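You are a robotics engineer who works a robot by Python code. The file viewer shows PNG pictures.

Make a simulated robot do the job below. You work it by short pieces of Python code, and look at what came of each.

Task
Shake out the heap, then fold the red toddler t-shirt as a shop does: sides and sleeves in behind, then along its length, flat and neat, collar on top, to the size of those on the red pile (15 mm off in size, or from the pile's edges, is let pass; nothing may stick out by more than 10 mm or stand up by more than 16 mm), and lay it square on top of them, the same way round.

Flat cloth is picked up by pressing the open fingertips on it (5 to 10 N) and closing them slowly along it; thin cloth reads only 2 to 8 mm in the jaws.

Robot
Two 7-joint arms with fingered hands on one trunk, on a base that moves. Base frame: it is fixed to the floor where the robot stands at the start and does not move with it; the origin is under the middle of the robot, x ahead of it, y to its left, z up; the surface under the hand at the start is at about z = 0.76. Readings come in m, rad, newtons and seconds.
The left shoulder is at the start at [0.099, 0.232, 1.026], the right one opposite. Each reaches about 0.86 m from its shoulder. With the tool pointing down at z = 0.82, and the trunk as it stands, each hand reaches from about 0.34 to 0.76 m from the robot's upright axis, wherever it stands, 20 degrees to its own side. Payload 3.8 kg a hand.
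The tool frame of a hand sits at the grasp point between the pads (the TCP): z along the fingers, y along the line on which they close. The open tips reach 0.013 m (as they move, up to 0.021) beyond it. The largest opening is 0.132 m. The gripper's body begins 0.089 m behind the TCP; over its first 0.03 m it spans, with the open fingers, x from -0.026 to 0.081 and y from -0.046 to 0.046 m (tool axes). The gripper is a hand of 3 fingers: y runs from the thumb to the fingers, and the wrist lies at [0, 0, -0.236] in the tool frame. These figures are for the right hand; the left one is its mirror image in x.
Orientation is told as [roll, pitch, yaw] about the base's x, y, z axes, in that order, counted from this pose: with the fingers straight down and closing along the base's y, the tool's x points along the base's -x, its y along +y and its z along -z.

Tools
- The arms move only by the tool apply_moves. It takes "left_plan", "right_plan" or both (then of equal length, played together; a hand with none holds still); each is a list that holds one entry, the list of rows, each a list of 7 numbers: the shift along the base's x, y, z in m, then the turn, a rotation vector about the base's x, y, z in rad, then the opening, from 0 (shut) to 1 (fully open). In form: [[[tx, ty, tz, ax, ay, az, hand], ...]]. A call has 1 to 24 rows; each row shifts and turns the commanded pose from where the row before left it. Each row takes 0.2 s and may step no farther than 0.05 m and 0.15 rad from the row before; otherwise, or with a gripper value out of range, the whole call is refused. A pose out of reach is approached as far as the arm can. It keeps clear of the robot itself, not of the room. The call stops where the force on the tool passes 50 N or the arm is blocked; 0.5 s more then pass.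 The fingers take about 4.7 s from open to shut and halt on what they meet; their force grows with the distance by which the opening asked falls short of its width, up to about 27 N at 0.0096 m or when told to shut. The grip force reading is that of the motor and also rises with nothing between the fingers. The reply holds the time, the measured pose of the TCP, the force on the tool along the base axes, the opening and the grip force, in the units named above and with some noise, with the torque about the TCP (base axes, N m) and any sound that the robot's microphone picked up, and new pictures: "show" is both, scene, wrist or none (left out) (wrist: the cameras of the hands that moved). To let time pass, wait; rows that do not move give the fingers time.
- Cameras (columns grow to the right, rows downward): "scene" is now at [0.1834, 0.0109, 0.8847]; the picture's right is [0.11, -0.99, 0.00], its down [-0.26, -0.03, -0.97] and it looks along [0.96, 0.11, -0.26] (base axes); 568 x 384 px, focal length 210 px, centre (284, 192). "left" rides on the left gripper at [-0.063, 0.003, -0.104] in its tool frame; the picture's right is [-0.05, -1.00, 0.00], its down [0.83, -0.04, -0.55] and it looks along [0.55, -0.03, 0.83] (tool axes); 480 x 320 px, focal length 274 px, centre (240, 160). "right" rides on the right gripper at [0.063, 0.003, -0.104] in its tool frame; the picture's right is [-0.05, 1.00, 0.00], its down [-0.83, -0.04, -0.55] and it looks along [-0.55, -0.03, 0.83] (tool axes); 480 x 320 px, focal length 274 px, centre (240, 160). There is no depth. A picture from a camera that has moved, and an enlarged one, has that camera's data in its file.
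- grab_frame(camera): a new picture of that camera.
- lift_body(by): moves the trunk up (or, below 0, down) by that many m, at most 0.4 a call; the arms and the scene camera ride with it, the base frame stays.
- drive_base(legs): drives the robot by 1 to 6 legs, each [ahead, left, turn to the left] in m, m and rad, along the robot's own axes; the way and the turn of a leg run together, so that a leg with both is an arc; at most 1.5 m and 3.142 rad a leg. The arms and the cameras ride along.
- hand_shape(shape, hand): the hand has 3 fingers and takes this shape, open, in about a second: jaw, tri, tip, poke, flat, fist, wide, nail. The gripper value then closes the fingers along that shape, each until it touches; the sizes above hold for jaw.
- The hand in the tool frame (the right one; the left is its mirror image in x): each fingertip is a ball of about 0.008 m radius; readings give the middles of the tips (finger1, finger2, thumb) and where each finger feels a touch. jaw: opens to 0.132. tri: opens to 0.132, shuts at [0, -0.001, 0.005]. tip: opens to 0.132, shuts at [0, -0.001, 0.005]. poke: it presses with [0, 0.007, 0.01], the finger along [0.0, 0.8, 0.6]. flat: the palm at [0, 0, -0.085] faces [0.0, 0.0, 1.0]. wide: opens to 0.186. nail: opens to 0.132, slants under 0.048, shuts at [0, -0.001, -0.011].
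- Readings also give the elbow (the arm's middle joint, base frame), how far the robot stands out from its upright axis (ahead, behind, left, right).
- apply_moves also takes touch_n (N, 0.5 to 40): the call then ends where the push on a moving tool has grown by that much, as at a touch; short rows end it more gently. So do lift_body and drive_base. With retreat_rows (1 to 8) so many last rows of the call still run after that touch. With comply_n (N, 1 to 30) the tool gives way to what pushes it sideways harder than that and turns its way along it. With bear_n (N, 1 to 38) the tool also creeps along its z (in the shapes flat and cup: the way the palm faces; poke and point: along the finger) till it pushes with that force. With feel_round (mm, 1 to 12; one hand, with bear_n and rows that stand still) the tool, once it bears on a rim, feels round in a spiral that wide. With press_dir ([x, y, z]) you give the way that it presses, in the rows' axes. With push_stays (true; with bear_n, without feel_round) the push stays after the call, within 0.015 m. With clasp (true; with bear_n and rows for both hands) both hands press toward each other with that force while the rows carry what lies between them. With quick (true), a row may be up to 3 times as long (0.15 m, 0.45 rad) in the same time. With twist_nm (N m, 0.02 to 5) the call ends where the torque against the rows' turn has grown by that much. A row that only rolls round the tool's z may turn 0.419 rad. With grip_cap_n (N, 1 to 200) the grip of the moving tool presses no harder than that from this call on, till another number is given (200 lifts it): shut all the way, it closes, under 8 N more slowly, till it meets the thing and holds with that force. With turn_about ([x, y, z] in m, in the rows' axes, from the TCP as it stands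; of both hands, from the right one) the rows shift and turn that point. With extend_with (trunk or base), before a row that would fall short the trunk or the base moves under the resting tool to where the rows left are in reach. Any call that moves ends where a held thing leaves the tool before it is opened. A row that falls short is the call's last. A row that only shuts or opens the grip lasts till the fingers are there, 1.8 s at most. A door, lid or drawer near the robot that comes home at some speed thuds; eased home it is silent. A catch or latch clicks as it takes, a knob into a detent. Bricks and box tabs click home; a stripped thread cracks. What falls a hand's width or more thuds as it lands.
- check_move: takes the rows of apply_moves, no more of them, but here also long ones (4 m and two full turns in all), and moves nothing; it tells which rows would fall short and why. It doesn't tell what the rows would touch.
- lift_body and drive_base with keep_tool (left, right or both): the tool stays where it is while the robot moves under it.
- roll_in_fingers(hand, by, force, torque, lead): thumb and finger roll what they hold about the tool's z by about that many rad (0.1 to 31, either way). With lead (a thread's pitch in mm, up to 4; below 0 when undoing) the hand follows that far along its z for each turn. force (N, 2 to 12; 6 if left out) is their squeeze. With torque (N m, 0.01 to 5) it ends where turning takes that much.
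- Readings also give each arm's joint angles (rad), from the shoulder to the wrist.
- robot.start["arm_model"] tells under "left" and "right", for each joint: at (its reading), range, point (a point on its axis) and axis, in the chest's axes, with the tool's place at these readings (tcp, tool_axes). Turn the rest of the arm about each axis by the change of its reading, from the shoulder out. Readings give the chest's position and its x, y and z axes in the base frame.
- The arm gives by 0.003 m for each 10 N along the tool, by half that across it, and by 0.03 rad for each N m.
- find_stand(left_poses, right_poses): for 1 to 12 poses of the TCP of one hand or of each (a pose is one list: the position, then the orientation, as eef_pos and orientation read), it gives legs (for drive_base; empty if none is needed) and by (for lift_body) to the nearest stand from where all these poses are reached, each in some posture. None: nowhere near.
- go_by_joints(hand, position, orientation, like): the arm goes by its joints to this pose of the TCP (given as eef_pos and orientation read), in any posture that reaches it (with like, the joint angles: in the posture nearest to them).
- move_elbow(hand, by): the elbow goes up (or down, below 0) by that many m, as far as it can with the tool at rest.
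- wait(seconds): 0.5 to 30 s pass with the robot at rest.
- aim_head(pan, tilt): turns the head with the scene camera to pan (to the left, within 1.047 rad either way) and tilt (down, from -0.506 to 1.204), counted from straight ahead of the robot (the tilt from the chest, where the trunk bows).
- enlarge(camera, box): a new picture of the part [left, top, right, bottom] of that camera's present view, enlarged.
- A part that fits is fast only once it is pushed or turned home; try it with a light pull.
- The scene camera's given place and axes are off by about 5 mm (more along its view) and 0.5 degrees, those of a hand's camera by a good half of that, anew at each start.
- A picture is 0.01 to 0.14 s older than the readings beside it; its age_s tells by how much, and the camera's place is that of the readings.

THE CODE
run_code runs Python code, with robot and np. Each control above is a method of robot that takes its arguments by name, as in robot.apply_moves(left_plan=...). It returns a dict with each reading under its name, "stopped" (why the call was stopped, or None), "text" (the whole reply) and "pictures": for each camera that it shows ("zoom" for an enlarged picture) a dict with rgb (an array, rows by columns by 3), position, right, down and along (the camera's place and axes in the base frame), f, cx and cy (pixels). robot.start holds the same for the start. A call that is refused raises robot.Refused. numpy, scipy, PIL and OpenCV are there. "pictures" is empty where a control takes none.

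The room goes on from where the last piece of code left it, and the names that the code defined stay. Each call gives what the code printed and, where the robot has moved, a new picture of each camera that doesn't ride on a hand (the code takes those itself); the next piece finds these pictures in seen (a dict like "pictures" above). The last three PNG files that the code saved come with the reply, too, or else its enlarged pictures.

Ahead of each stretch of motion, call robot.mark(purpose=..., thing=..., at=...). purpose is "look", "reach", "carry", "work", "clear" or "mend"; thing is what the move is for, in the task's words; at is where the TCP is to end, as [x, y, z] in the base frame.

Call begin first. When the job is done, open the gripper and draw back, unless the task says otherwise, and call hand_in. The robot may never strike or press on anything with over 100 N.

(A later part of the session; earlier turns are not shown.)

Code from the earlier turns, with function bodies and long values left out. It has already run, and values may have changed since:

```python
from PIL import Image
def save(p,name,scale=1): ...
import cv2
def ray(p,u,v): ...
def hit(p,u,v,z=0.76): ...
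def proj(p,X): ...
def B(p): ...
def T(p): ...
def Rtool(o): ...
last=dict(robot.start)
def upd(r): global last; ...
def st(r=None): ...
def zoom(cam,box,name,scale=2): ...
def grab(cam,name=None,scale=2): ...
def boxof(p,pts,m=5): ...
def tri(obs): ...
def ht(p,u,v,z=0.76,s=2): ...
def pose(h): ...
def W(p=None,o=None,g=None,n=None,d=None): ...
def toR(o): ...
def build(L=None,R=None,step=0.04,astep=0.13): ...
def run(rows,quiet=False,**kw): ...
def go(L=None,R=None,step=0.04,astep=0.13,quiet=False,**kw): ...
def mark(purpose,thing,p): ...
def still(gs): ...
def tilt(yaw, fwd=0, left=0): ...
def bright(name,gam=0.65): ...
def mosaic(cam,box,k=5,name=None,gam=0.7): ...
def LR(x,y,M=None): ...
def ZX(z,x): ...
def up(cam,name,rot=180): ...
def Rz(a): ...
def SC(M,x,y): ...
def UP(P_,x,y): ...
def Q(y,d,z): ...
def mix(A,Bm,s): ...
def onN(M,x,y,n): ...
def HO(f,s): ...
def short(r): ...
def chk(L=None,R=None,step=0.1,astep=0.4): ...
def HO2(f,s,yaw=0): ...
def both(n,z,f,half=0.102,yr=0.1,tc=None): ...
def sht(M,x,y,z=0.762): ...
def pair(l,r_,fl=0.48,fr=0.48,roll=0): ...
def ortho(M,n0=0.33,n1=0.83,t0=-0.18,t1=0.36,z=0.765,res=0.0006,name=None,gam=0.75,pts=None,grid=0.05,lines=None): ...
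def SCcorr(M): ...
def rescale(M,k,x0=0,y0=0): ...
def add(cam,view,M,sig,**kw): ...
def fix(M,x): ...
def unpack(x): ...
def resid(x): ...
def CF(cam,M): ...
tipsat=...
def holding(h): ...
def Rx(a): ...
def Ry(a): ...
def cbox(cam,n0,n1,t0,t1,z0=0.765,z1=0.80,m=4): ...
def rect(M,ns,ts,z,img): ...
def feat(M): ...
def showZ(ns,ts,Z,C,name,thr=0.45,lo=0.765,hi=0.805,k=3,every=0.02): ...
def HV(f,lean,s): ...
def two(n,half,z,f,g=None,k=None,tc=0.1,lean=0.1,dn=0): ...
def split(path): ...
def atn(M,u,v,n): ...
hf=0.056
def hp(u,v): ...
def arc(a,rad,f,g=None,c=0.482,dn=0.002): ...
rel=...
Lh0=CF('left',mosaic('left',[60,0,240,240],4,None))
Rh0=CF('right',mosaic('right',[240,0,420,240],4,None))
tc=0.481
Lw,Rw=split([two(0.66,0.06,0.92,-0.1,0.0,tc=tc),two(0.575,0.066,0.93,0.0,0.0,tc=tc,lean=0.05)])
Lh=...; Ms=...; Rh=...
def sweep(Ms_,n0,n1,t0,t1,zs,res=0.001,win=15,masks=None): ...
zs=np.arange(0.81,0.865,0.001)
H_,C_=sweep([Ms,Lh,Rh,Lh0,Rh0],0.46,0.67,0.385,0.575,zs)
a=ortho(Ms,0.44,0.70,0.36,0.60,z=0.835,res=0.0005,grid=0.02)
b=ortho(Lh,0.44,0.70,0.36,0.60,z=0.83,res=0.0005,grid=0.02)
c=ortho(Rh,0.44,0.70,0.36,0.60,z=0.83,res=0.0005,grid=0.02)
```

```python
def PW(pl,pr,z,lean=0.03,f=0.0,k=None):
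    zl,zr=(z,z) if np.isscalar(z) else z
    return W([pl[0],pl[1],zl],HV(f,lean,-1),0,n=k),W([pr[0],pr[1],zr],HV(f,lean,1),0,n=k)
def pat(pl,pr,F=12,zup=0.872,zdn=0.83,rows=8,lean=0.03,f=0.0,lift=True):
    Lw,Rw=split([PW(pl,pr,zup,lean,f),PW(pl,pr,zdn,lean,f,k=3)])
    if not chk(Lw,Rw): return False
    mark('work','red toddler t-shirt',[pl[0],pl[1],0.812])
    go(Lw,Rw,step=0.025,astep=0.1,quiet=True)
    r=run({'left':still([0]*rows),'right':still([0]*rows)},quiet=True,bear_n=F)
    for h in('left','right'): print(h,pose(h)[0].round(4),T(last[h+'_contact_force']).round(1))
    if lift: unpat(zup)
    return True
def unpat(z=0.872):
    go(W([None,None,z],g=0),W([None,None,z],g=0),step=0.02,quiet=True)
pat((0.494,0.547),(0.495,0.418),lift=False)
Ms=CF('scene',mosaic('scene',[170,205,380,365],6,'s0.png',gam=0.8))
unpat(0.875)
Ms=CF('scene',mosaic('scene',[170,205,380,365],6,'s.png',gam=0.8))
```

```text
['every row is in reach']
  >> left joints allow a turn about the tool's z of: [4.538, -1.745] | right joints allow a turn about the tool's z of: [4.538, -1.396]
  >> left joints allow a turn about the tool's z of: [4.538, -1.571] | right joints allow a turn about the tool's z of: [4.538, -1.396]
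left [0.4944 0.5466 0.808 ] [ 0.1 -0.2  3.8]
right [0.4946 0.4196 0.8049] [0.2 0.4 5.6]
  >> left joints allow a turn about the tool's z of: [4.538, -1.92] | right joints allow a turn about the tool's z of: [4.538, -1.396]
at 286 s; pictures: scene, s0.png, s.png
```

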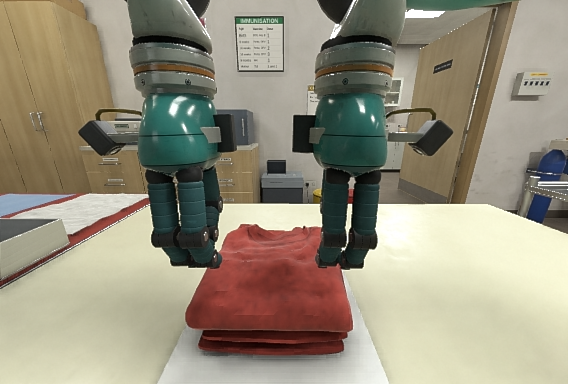

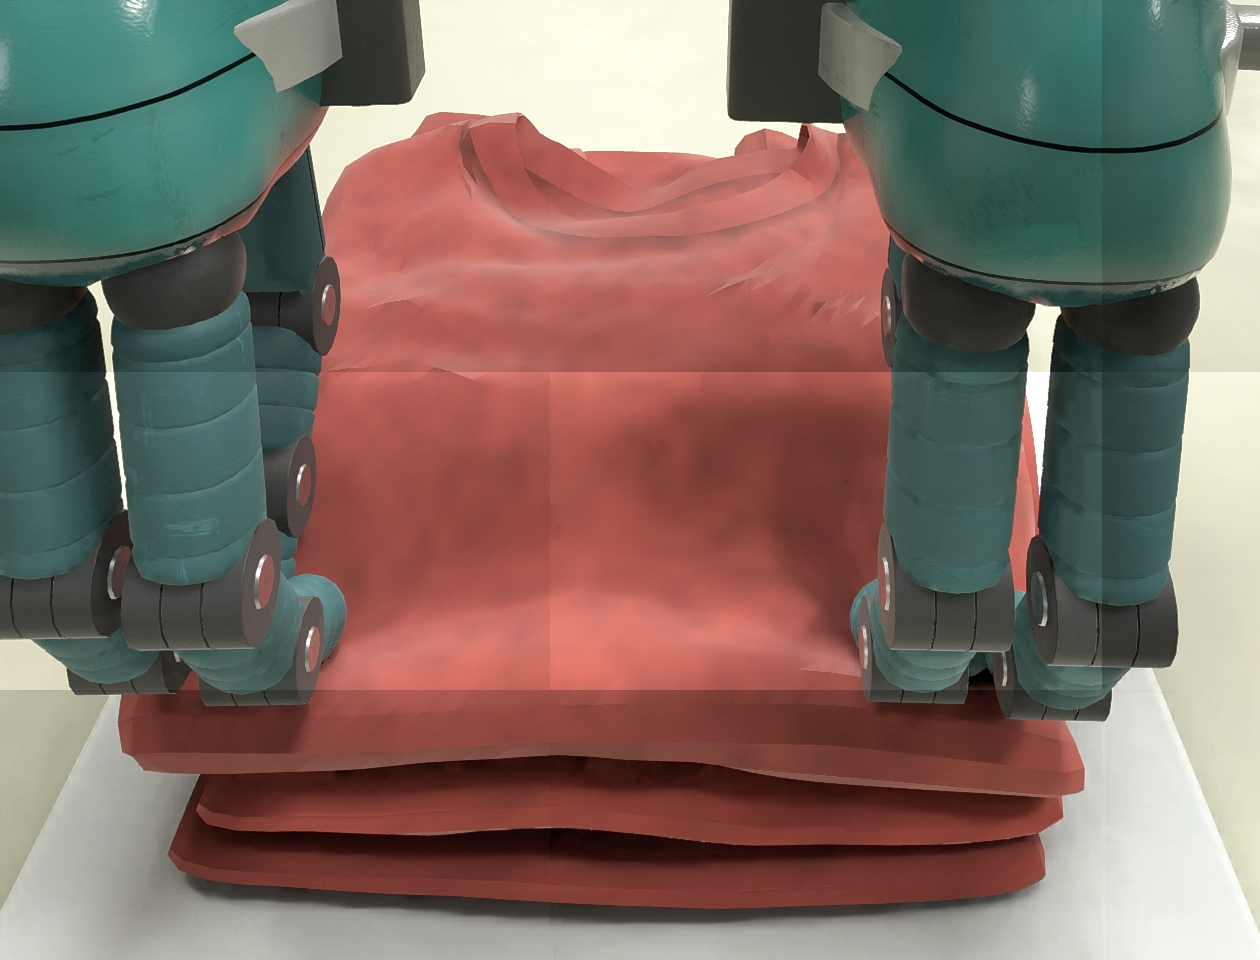

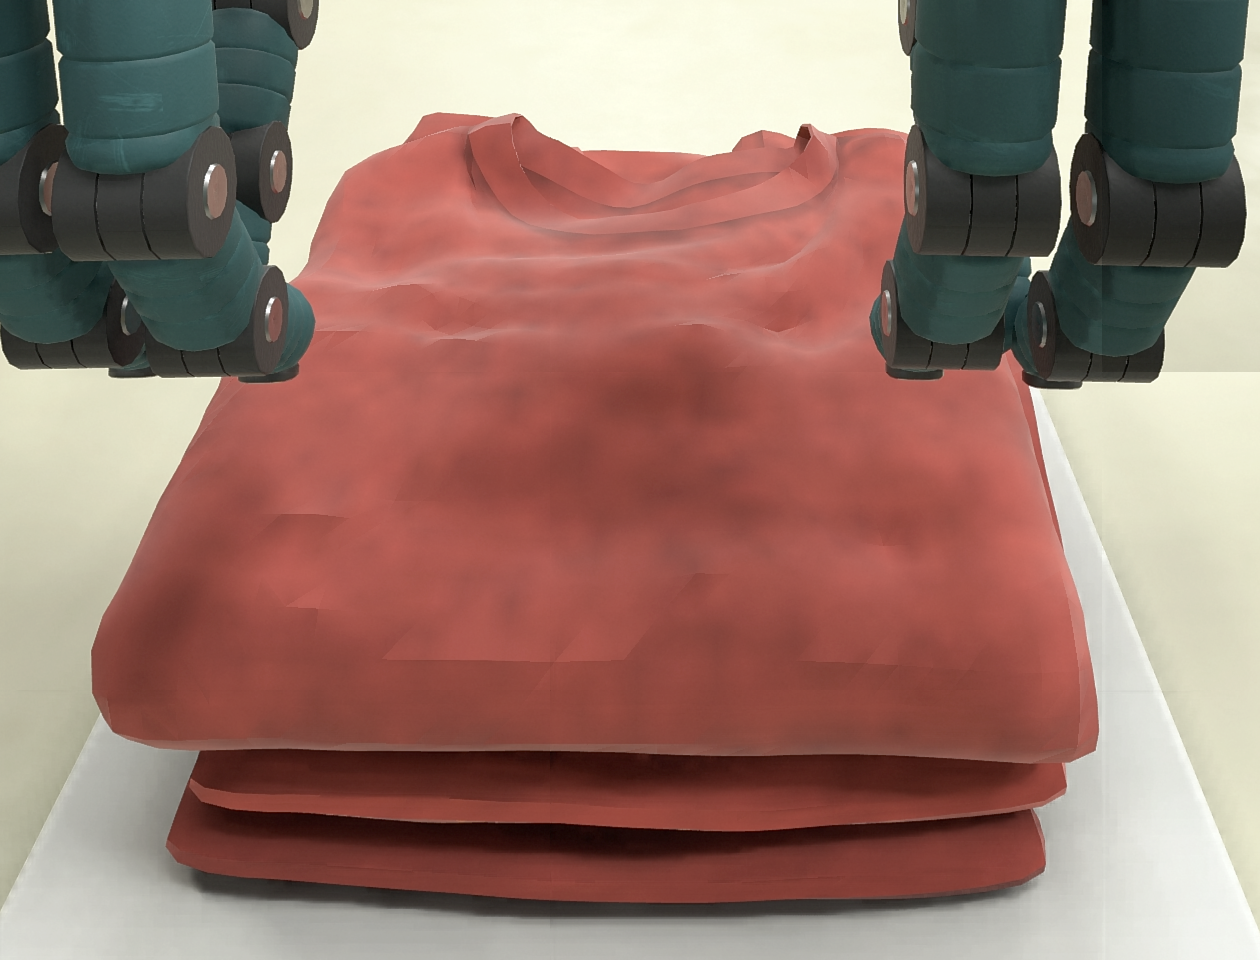

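```python
Lh=CF('left',mosaic('left',[100,0,480,240],3,None));Rh=CF('right',mosaic('right',[0,0,380,240],3,None))
Image.fromarray(Lh['rgb']).save('l.png');Image.fromarray(Rh['rgb']).save('r.png')
def hmap(views,thr=0.3,zs=np.arange(0.805,0.86,0.001),win=13):
    H_,C_=sweep(views,0.45,0.67,0.385,0.575,zs,win=win)
    tt=np.arange(0.56,0.395,-0.0125)
    print('      ',' '.join('%5.3f'%t for t in tt))
    for n in np.arange(0.645,0.465,-0.0125):
        i=int((0.67-n)/0.001)
        print('%.3f '%n,' '.join(('%5d'%round((H_[i,int((0.575-t)/0.001)]-0.8)*1000) if C_[i,int((0.575-t)/0.001)]>thr else '    .') for t in tt))
    return H_,C_
H_,C_=hmap([Ms,Lh,Rh])
```

```text
0.560 0.548 0.535 0.523 0.510 0.498 0.485 0.473 0.460 0.448 0.435 0.423 0.410 0.398
0.645      .     .     .     .     .     .    25     .     .    30     .     .     5     .
0.633      .     .     .     .     .    33    26     .     .     .     .     .     9     .
0.620      .    39    40    40     5     .    25     .     .    35     .    32     .     .
0.608      .    35    35    34    33    26    26     .    36    37     .     .     .     .
0.595      .    34    34    33    32    31     .     .    38    39    39     .     .     .
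0.583      .    32    32    33    33    32     .     .    39    40    41     5     .     .
0.570      .    13     .    16    36     .     .     .     5    37    42     5     .     .
0.558      .    37    38    38    23    22     .     .     .    39    32     .     .     .
0.545      .    39    38    38     .     .     .     .     .    31    34    16     .     .
0.533     21    19    38    39     .    41     .    48    47    36    35     .     .    30
0.520      .    36    37    29     .     .     .    44    39    37    35    33    33     .
0.508     34    44    35    31    32    36     .    36    36    35     5    33    32    23
0.495      .    14    16    32    31    27     .    30    32    31     .    26    29    22
0.483      .     .    26    26    26    25    26    28    29    29    28     .    26     .
0.470      .     .     .    23     .     .     .    29    28    26     .     .     .     .
at 286 s; pictures: l.png, r.png
```

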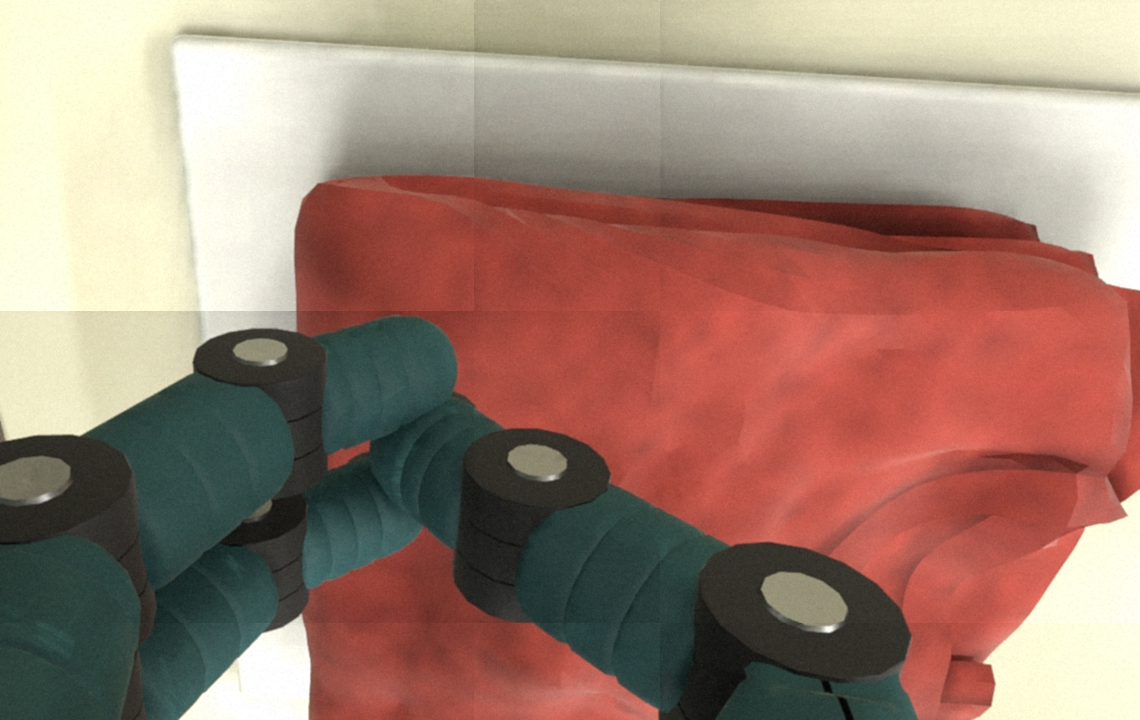

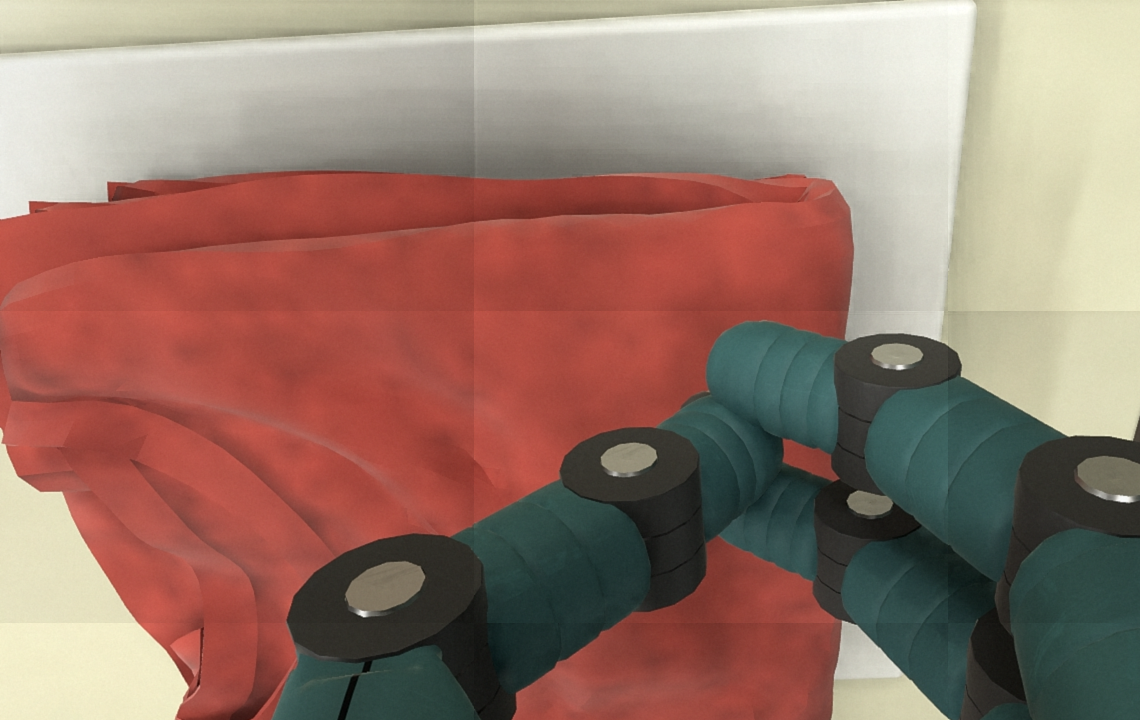

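```python
pat((0.533,0.530),(0.531,0.452),lean=0.25,zup=0.875,zdn=0.825,rows=7)
pat((0.578,0.532),(0.577,0.430),lean=0.15,zup=0.872,zdn=0.825,rows=7)
Ms=CF('scene',mosaic('scene',[170,205,380,365],6,'s.png',gam=0.8))
Lh=CF('left',mosaic('left',[0,0,440,240],3,None));Rh=CF('right',mosaic('right',[40,0,480,240],3,None))
Image.fromarray(Lh['rgb']).save('l.png');Image.fromarray(Rh['rgb']).save('r.png')
H_,C_=hmap([Ms,Lh,Rh])
```

```text
['every row is in reach']
  >> left joints allow a turn about the tool's z of: [4.363, -2.269] | right joints allow a turn about the tool's z of: [4.712, -1.396]
  >> left joints allow a turn about the tool's z of: [4.363, -2.269] | right joints allow a turn about the tool's z of: [4.712, -1.396]
left [0.5331 0.5258 0.8096] [0.1 0.8 5.2]
right [0.5316 0.458  0.8071] [ 0.4 -1.4  6.1]
  >> left joints allow a turn about the tool's z of: [4.363, -2.269] | right joints allow a turn about the tool's z of: [4.538, -1.222]
['every row is in reach']
  >> left joints allow a turn about the tool's z of: [4.189, -2.269] | right joints allow a turn about the tool's z of: [4.712, -1.222]
  >> left joints allow a turn about the tool's z of: [4.189, -2.269] | right joints allow a turn about the tool's z of: [4.712, -1.222]
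left [0.5785 0.5294 0.8077] [0.1 0.1 5.8]
right [0.5777 0.4336 0.8055] [ 0.4 -0.8  7.3]
  >> left joints allow a turn about the tool's z of: [4.189, -2.269] | right joints allow a turn about the tool's z of: [4.712, -1.222]
       0.560 0.548 0.535 0.523 0.510 0.498 0.485 0.473 0.460 0.448 0.435 0.423 0.410 0.398
0.645      .     .     .     .     .     .    25     .     .     .     .     .     .     .
0.633      .     .     .     .     .    30    24    26    27    27    27    27     .     .
0.620      .    30    31    32    26     .    20    26    27    27    27    27    29     7
0.608     26    26    30    29    20    19     .     .    25    25    25    26    28     5
0.595     22    22    48    21    21    20     .     .    25    26    25    26    27    23
0.583     22    20    48    20    29    47    55     .     .     .     .     .    21    20
0.570     20    20    21    21    29     .     .     .     .     .     .    18    20    20
0.558      .     .     .     .     .     .     .     .     .     .     .     .     .    22
0.545      .     .    26     .     .     .     .     .     .     .     .    26    26    24
0.533     29    29    27     .     .     .     .     .     .     .    27    26    27    24
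0.520     26     .    30    30     .     9     .     .     .    34    34    29    29     .
0.508      8    34    30    30     .    22     .     .     .     .    28    28    28     .
0.495      9    33    31    30    30    29     .     .    29    14    28    28    27     .
0.483     24    29    28     .    29    29    14     .     .     .     .     .     .     .
0.470      .     9     9     9     .     .     .     .     .     .     .     5     .     .
at 298 s; pictures: scene, s.png, l.png, r.png
```

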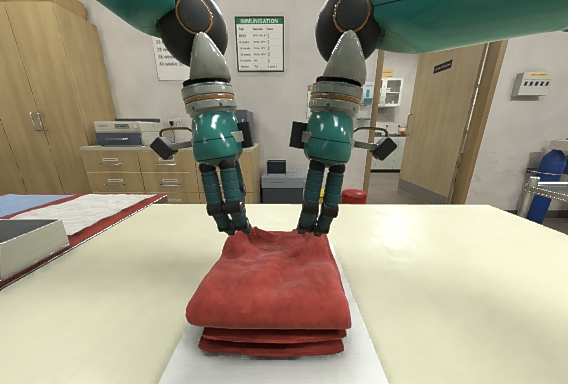

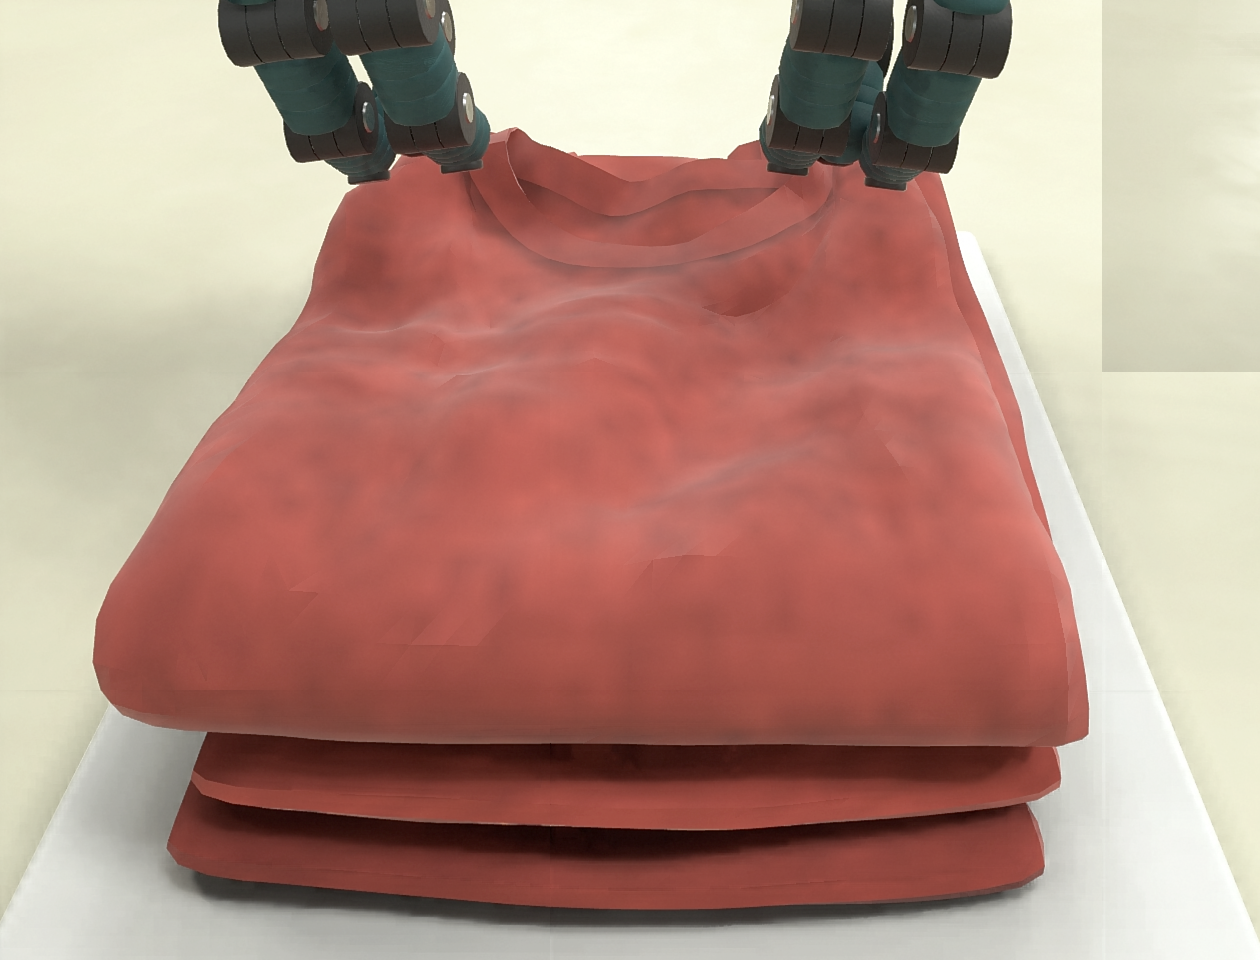

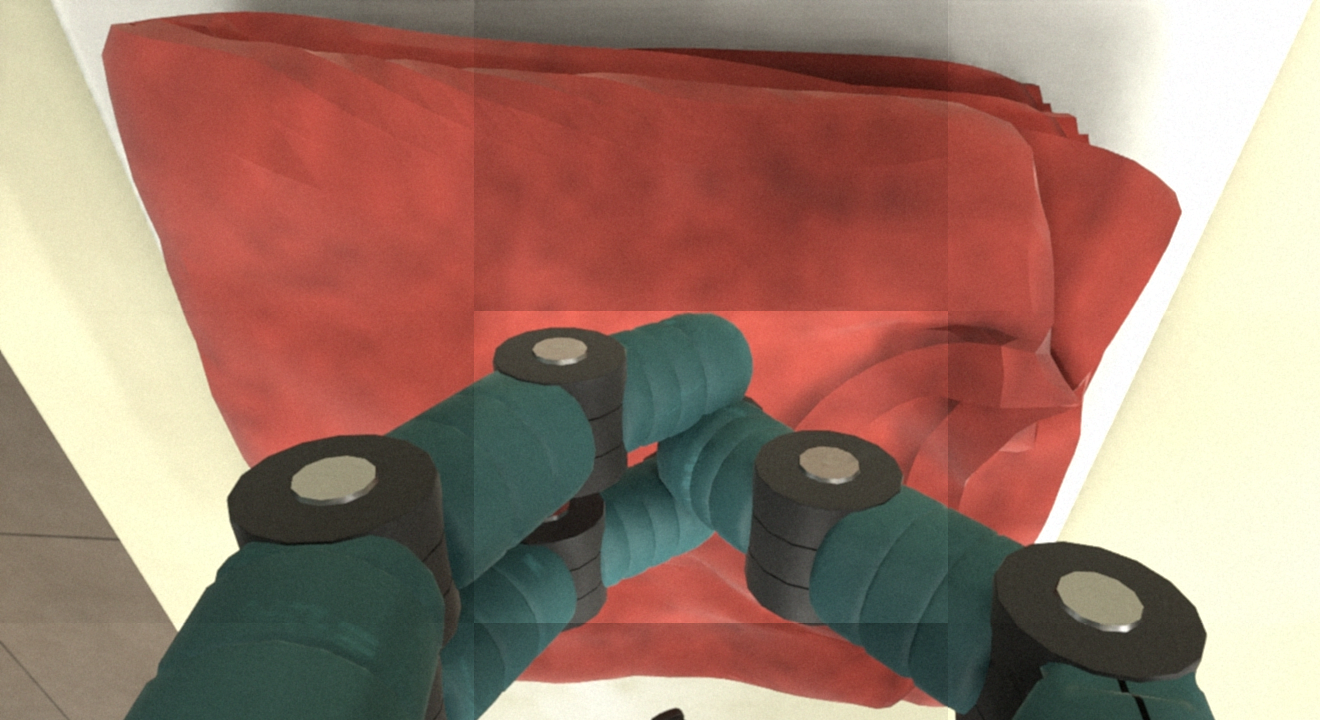

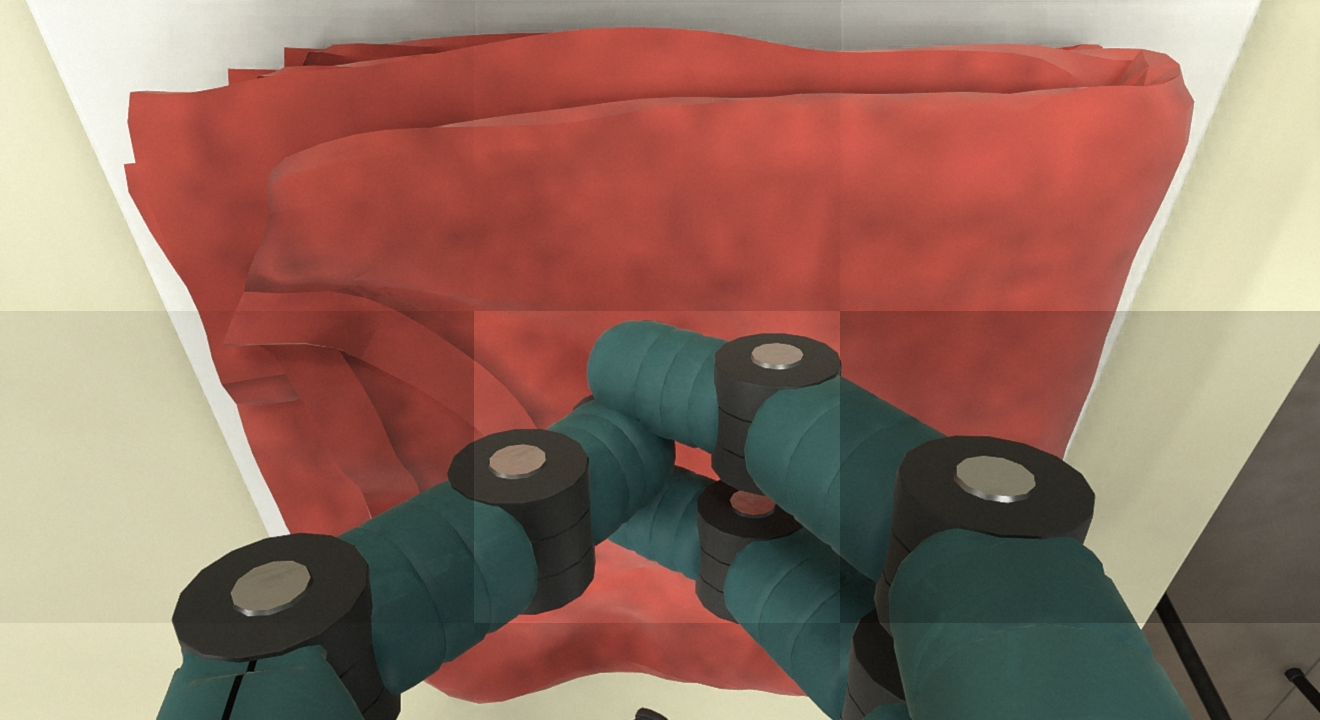

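```python
st()
print('neckL',tri([(Ms,513,128),(Lh,1078,404)]))
print('foldL',tri([(Ms,96,675),(Lh,110,28)]))
print('foldR',tri([(Ms,1088,735),(Rh,1172,58)]))
print('shL',tri([(Ms,345,193),(Lh,965,106)]))
for z in(0.812,0.82,0.828):
    print(z,'R edge',[T(hit(Rh,u,v,z))[:2].round(4) for u,v in[(130,93),(125,165),(350,62),(630,28),(850,50),(1150,50)]])
    print(z,'L edge',[T(hit(Lh,u,v,z))[:2].round(4) for u,v in[(1182,211),(1090,143),(900,92),(600,52),(400,33),(230,12),(110,28)]])
print('scene R edge',[(n,atn(Ms,u,v,n).round(4)) for n,u,v in[(0.56,1018,410),(0.57,1000,365),(0.58,985,330),(0.65,940,175)]])
a=ortho(Ms,0.44,0.70,0.36,0.60,z=0.825,res=0.0005,grid=0.02);b=ortho(Lh,0.44,0.70,0.36,0.60,z=0.82,res=0.0005,grid=0.02);c=ortho(Rh,0.44,0.70,0.36,0.60,z=0.82,res=0.0005,grid=0.02)
Image.fromarray(np.hstack([b,a,c])).save('o.png')
```

```text
left T [0.5789 0.5296 0.87  ] rpyT [0.004 0.15  1.572] F [-0.1  0.4  0. ] w 0.0 gf 3.7 q [ 2.33  0.89 -2.05  1.86 -1.14  0.84  1.16]
right T [0.5771 0.4337 0.8686] rpyT [-0.002 -0.152  1.57 ] F [ 0.9 -0.  -0.4] w 0.0 gf 15.1 q [ 1.83  0.86 -1.36  1.82  1.61 -1.32 -1.77]
stopped None t 297.5
neckL (array([0.6442, 0.5189, 0.837 ]), array([0.0008, 0.0008]))
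foldL (array([0.4764, 0.5679, 0.8158]), array([0., 0.]))
foldR (array([0.4763, 0.3997, 0.8051]), array([0.0017, 0.0017]))
shL (array([0.6145, 0.5644, 0.8292]), array([0.0033, 0.0033]))
0.812 R edge [array([0.6569, 0.396 ]), array([0.6631, 0.4081]), array([0.6182, 0.3931]), array([0.5715, 0.3903]), array([0.5352, 0.3954]), array([0.4855, 0.3978])]
0.812 L edge [array([0.663 , 0.5456]), array([0.6414, 0.5571]), array([0.6059, 0.5638]), array([0.5547, 0.5674]), array([0.5217, 0.5686]), array([0.4946, 0.5702]), array([0.4738, 0.5668])]
0.82 R edge [array([0.6525, 0.3938]), array([0.6584, 0.4052]), array([0.6159, 0.391 ]), array([0.5717, 0.3883]), array([0.5373, 0.3931]), array([0.4903, 0.3955])]
0.82 L edge [array([0.6582, 0.5489]), array([0.6378, 0.5598]), array([0.6043, 0.5662]), array([0.5558, 0.5696]), array([0.5246, 0.5707]), array([0.4989, 0.5722]), array([0.4792, 0.569 ])]
0.828 R edge [array([0.6481, 0.3915]), array([0.6536, 0.4023]), array([0.6136, 0.3889]), array([0.5719, 0.3864]), array([0.5395, 0.3909]), array([0.4952, 0.3931])]
0.828 L edge [array([0.6535, 0.5523]), array([0.6342, 0.5625]), array([0.6026, 0.5685]), array([0.5568, 0.5717]), array([0.5274, 0.5727]), array([0.5031, 0.5742]), array([0.4846, 0.5712])]
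scene R edge [(0.56, array([0.56  , 0.3897, 0.805 ])), (0.57, array([0.57 , 0.392, 0.81 ])), (0.58, array([0.58  , 0.3936, 0.8128])), (0.65, array([0.65  , 0.3923, 0.8182]))]
at 298 s; pictures: o.png
```

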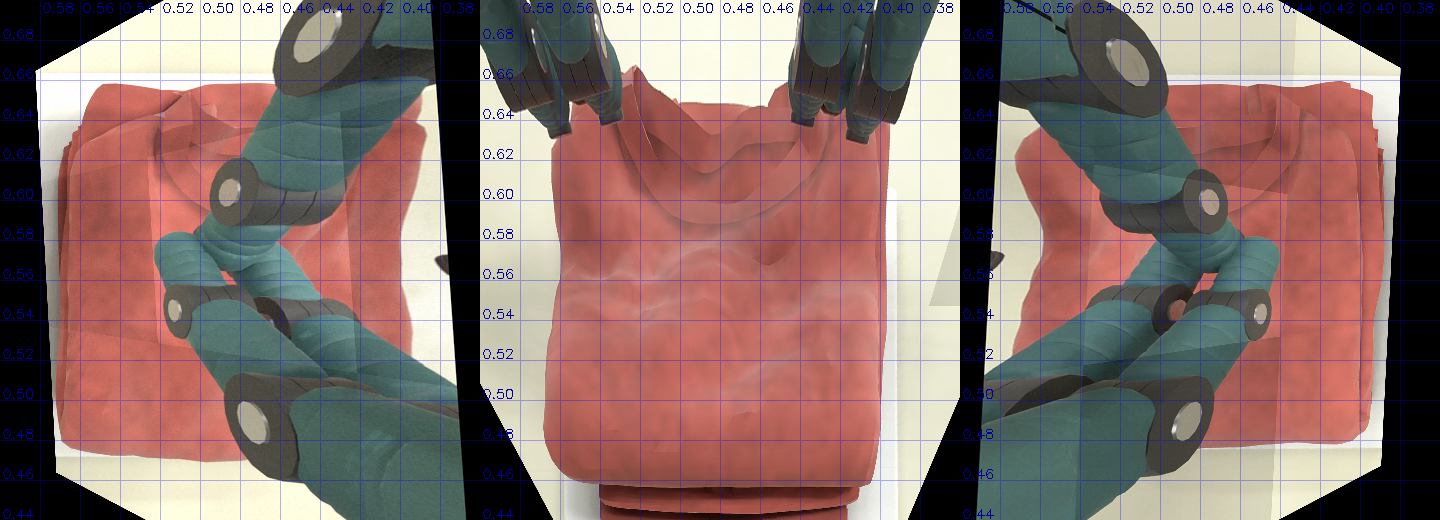

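```python
Ms1,Lh1,Rh1=Ms,Lh,Rh
def PG(pl,pr,z,g,lean=0.03,f=0.0,k=None):
    zl,zr=(z,z) if np.isscalar(z) else z
    return W([pl[0],pl[1],zl],HV(f,lean,-1),g,n=k),W([pr[0],pr[1],zr],HV(f,lean,1),g,n=k)
pl,pr=(0.550,0.544),(0.550,0.424)
Lw,Rw=split([PG(pl,pr,0.862,0.67,k=12),PG(pl,pr,0.85,0.67,k=3)])
if chk(Lw,Rw):
    mark('reach','red toddler t-shirt',[0.55,0.484,0.83])
    go(Lw,Rw,quiet=False)
    for h in('left','right'): print(h,last[h+'_fingertips'],[q.round(4) for q in tipsat(h,0)])
    Ms2=CF('scene',mosaic('scene',[170,205,380,365],6,'s.png',gam=0.8))
    Lh2=CF('left',mosaic('left',[0,0,480,240],3,'l.png',gam=0.9));Rh2=CF('right',mosaic('right',[0,0,480,240],3,'r.png',gam=0.9))
```

```text
['every row is in reach']
  >> left joints allow a turn about the tool's z of: [4.363, -2.094] | right joints allow a turn about the tool's z of: [4.538, -1.222]
left T [0.5506 0.5437 0.849 ] rpyT [0.002 0.03  1.571] F [0.2 0.1 0.2] w 0.0897 gf 0.1 q [ 2.38  0.82 -2.14  1.94 -1.22  0.84  1.31]
right T [0.5498 0.4232 0.8486] rpyT [-0.005 -0.028  1.569] F [ 0.6  0.1 -0.3] w 0.0901 gf 0.1 q [ 1.87  0.82 -1.44  1.9   1.57 -1.37 -1.65]
stopped None t 301.2
left [[-0.0123, 0.0525, 0.0059], [0.0118, 0.0525, 0.0054], [-0.0007, -0.0533, 0.0036]] [array([0.4981, 0.5558, 0.8428]), array([0.4981, 0.5317, 0.8441]), array([0.6039, 0.5443, 0.8453])]
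right [[0.0119, 0.0521, 0.0051], [-0.0122, 0.0516, 0.006], [0.0005, -0.0529, 0.004]] [array([0.4977, 0.4116, 0.8429]), array([0.4982, 0.4357, 0.8427]), array([0.6027, 0.4228, 0.8449])]
at 301 s; pictures: scene, s.png, l.png, r.png
```

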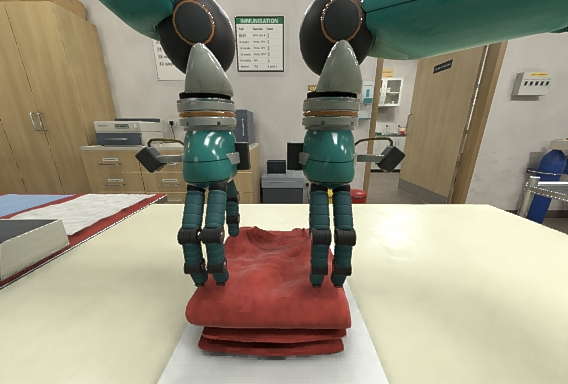

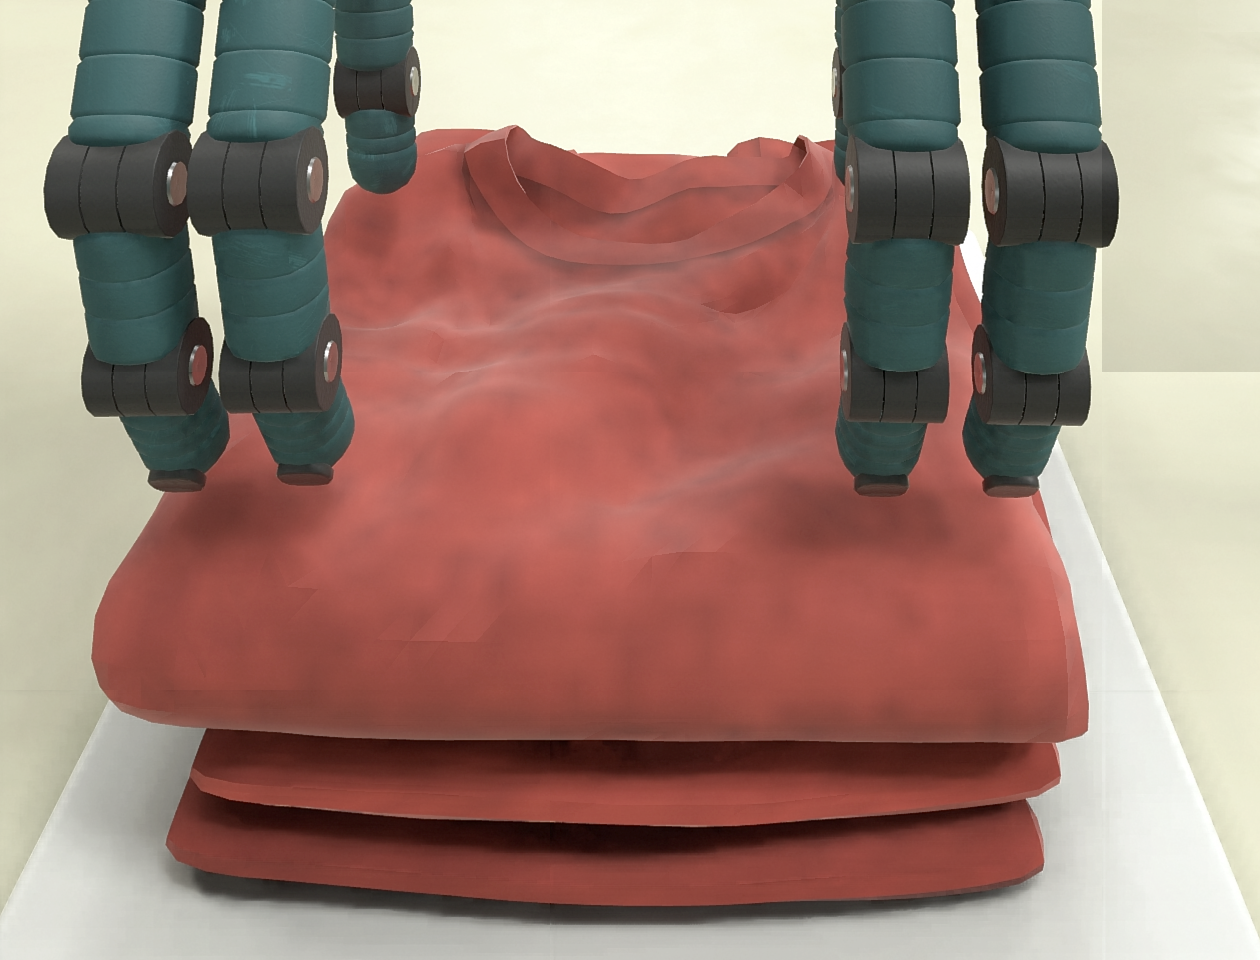

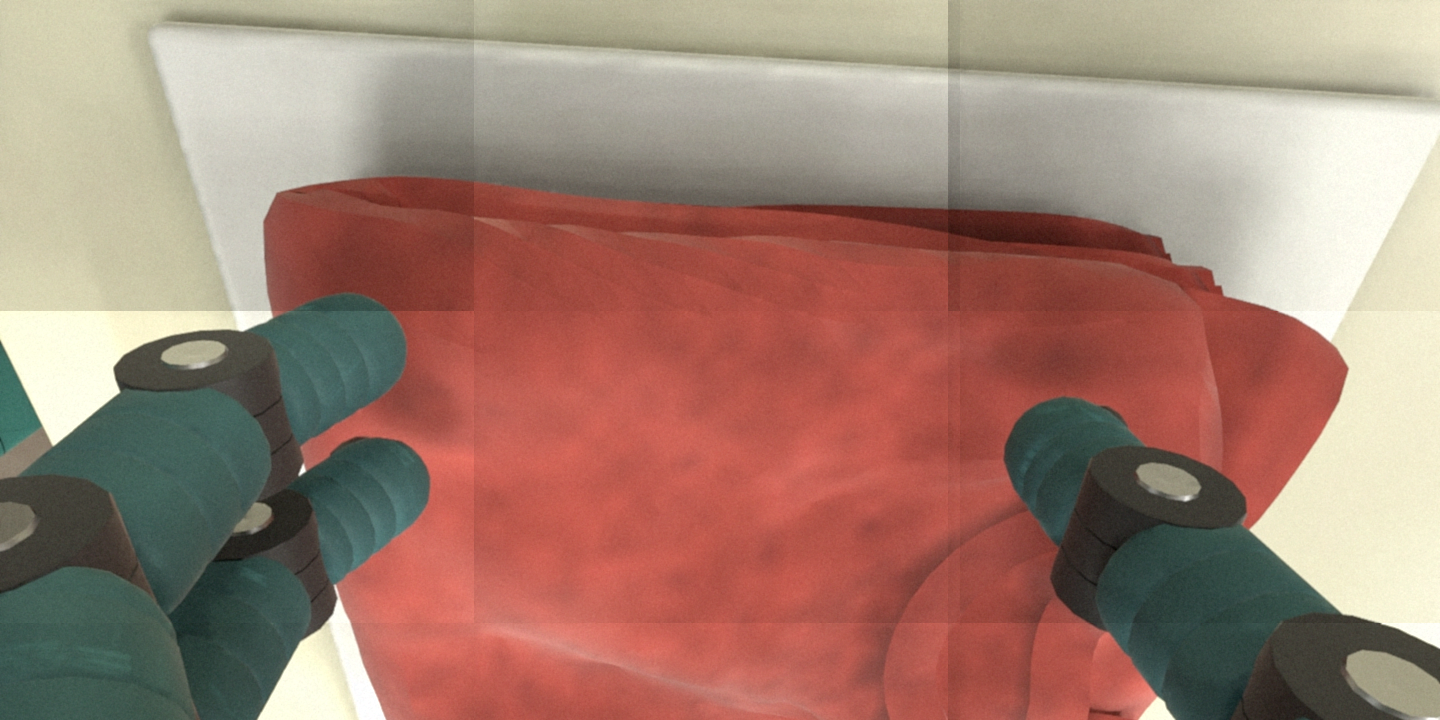

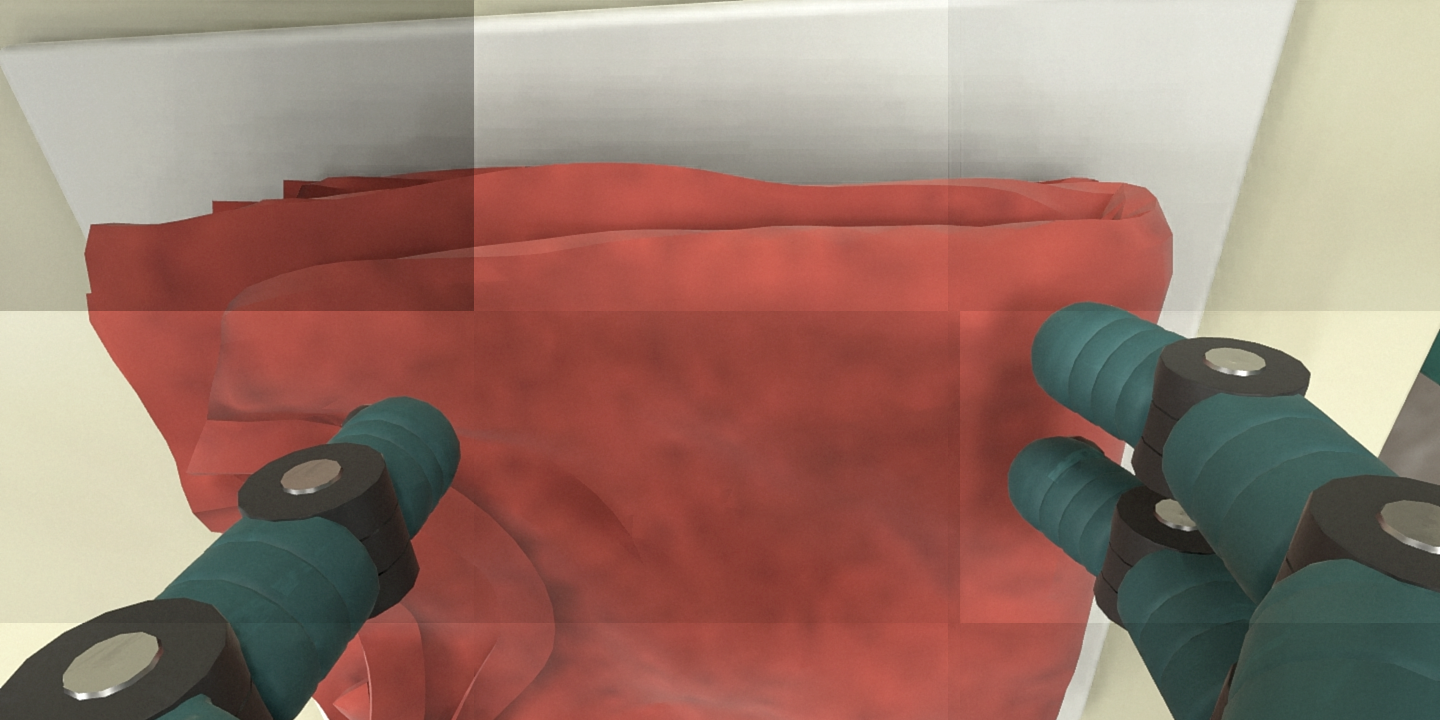

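```python
print('hemL',tri([(Ms2,428,130),(Lh1,1182,211),(Lh2,1348,369)]),'hemR',tri([(Rh1,130,93),(Rh2,90,226)]))
print('neckR',tri([(Ms2,803,136),(Rh1,225,345),(Rh2,188,473)]),'shR',tri([(Rh1,272,172),(Rh2,226,305)]),'shL',tri([(Lh1,1025,140),(Lh2,1200,303)]))
Lw,Rw=split([PG(pl,pr,0.827,0.67,f=-0.045,k=4),PG((pl[0]+0.015,pl[1]-0.0045),(pr[0]+0.015,pr[1]-0.0045),0.827,0.67,f=-0.045,k=7)])
if chk(Lw,Rw):
    mark('work','red toddler t-shirt',[0.565,0.48,0.827])
    go(Lw,Rw)
    Ms3=CF('scene',mosaic('scene',[170,205,380,365],6,'s.png',gam=0.8))
    Lh3=CF('left',mosaic('left',[0,0,480,240],3,'l.png',gam=0.9));Rh3=CF('right',mosaic('right',[0,0,480,240],3,'r.png',gam=0.9))
```

```text
hemL (array([0.6559, 0.5498, 0.826 ]), array([0.0036, 0.0017, 0.0019])) hemR (array([0.6575, 0.3962, 0.8108]), array([0.0002, 0.0002]))
neckR (array([0.6467, 0.434 , 0.8315]), array([0.0003, 0.0008, 0.0011])) shR (array([0.6334, 0.4073, 0.8206]), array([0.0001, 0.0001])) shL (array([0.6243, 0.5619, 0.8266]), array([0.0001, 0.0001]))
['every row is in reach']
  >> left joints allow a turn about the tool's z of: [4.189, -2.094] | right joints allow a turn about the tool's z of: [4.712, -1.222]
left T [0.5647 0.5397 0.828 ] rpyT [0.038 0.03  1.572] F [-0.2  0.2  0.5] w 0.0897 gf 0.1 q [ 2.3   0.78 -2.12  1.84 -1.18  0.86  1.23]
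right T [0.5648 0.4201 0.828 ] rpyT [ 0.045 -0.026  1.569] F [ 0.1 -0.1 -0.2] w 0.0895 gf 0.0 q [ 1.82  0.79 -1.45  1.78  1.59 -1.36 -1.75]
stopped None t 303.9
at 304 s; pictures: scene, s.png, l.png, r.png
```

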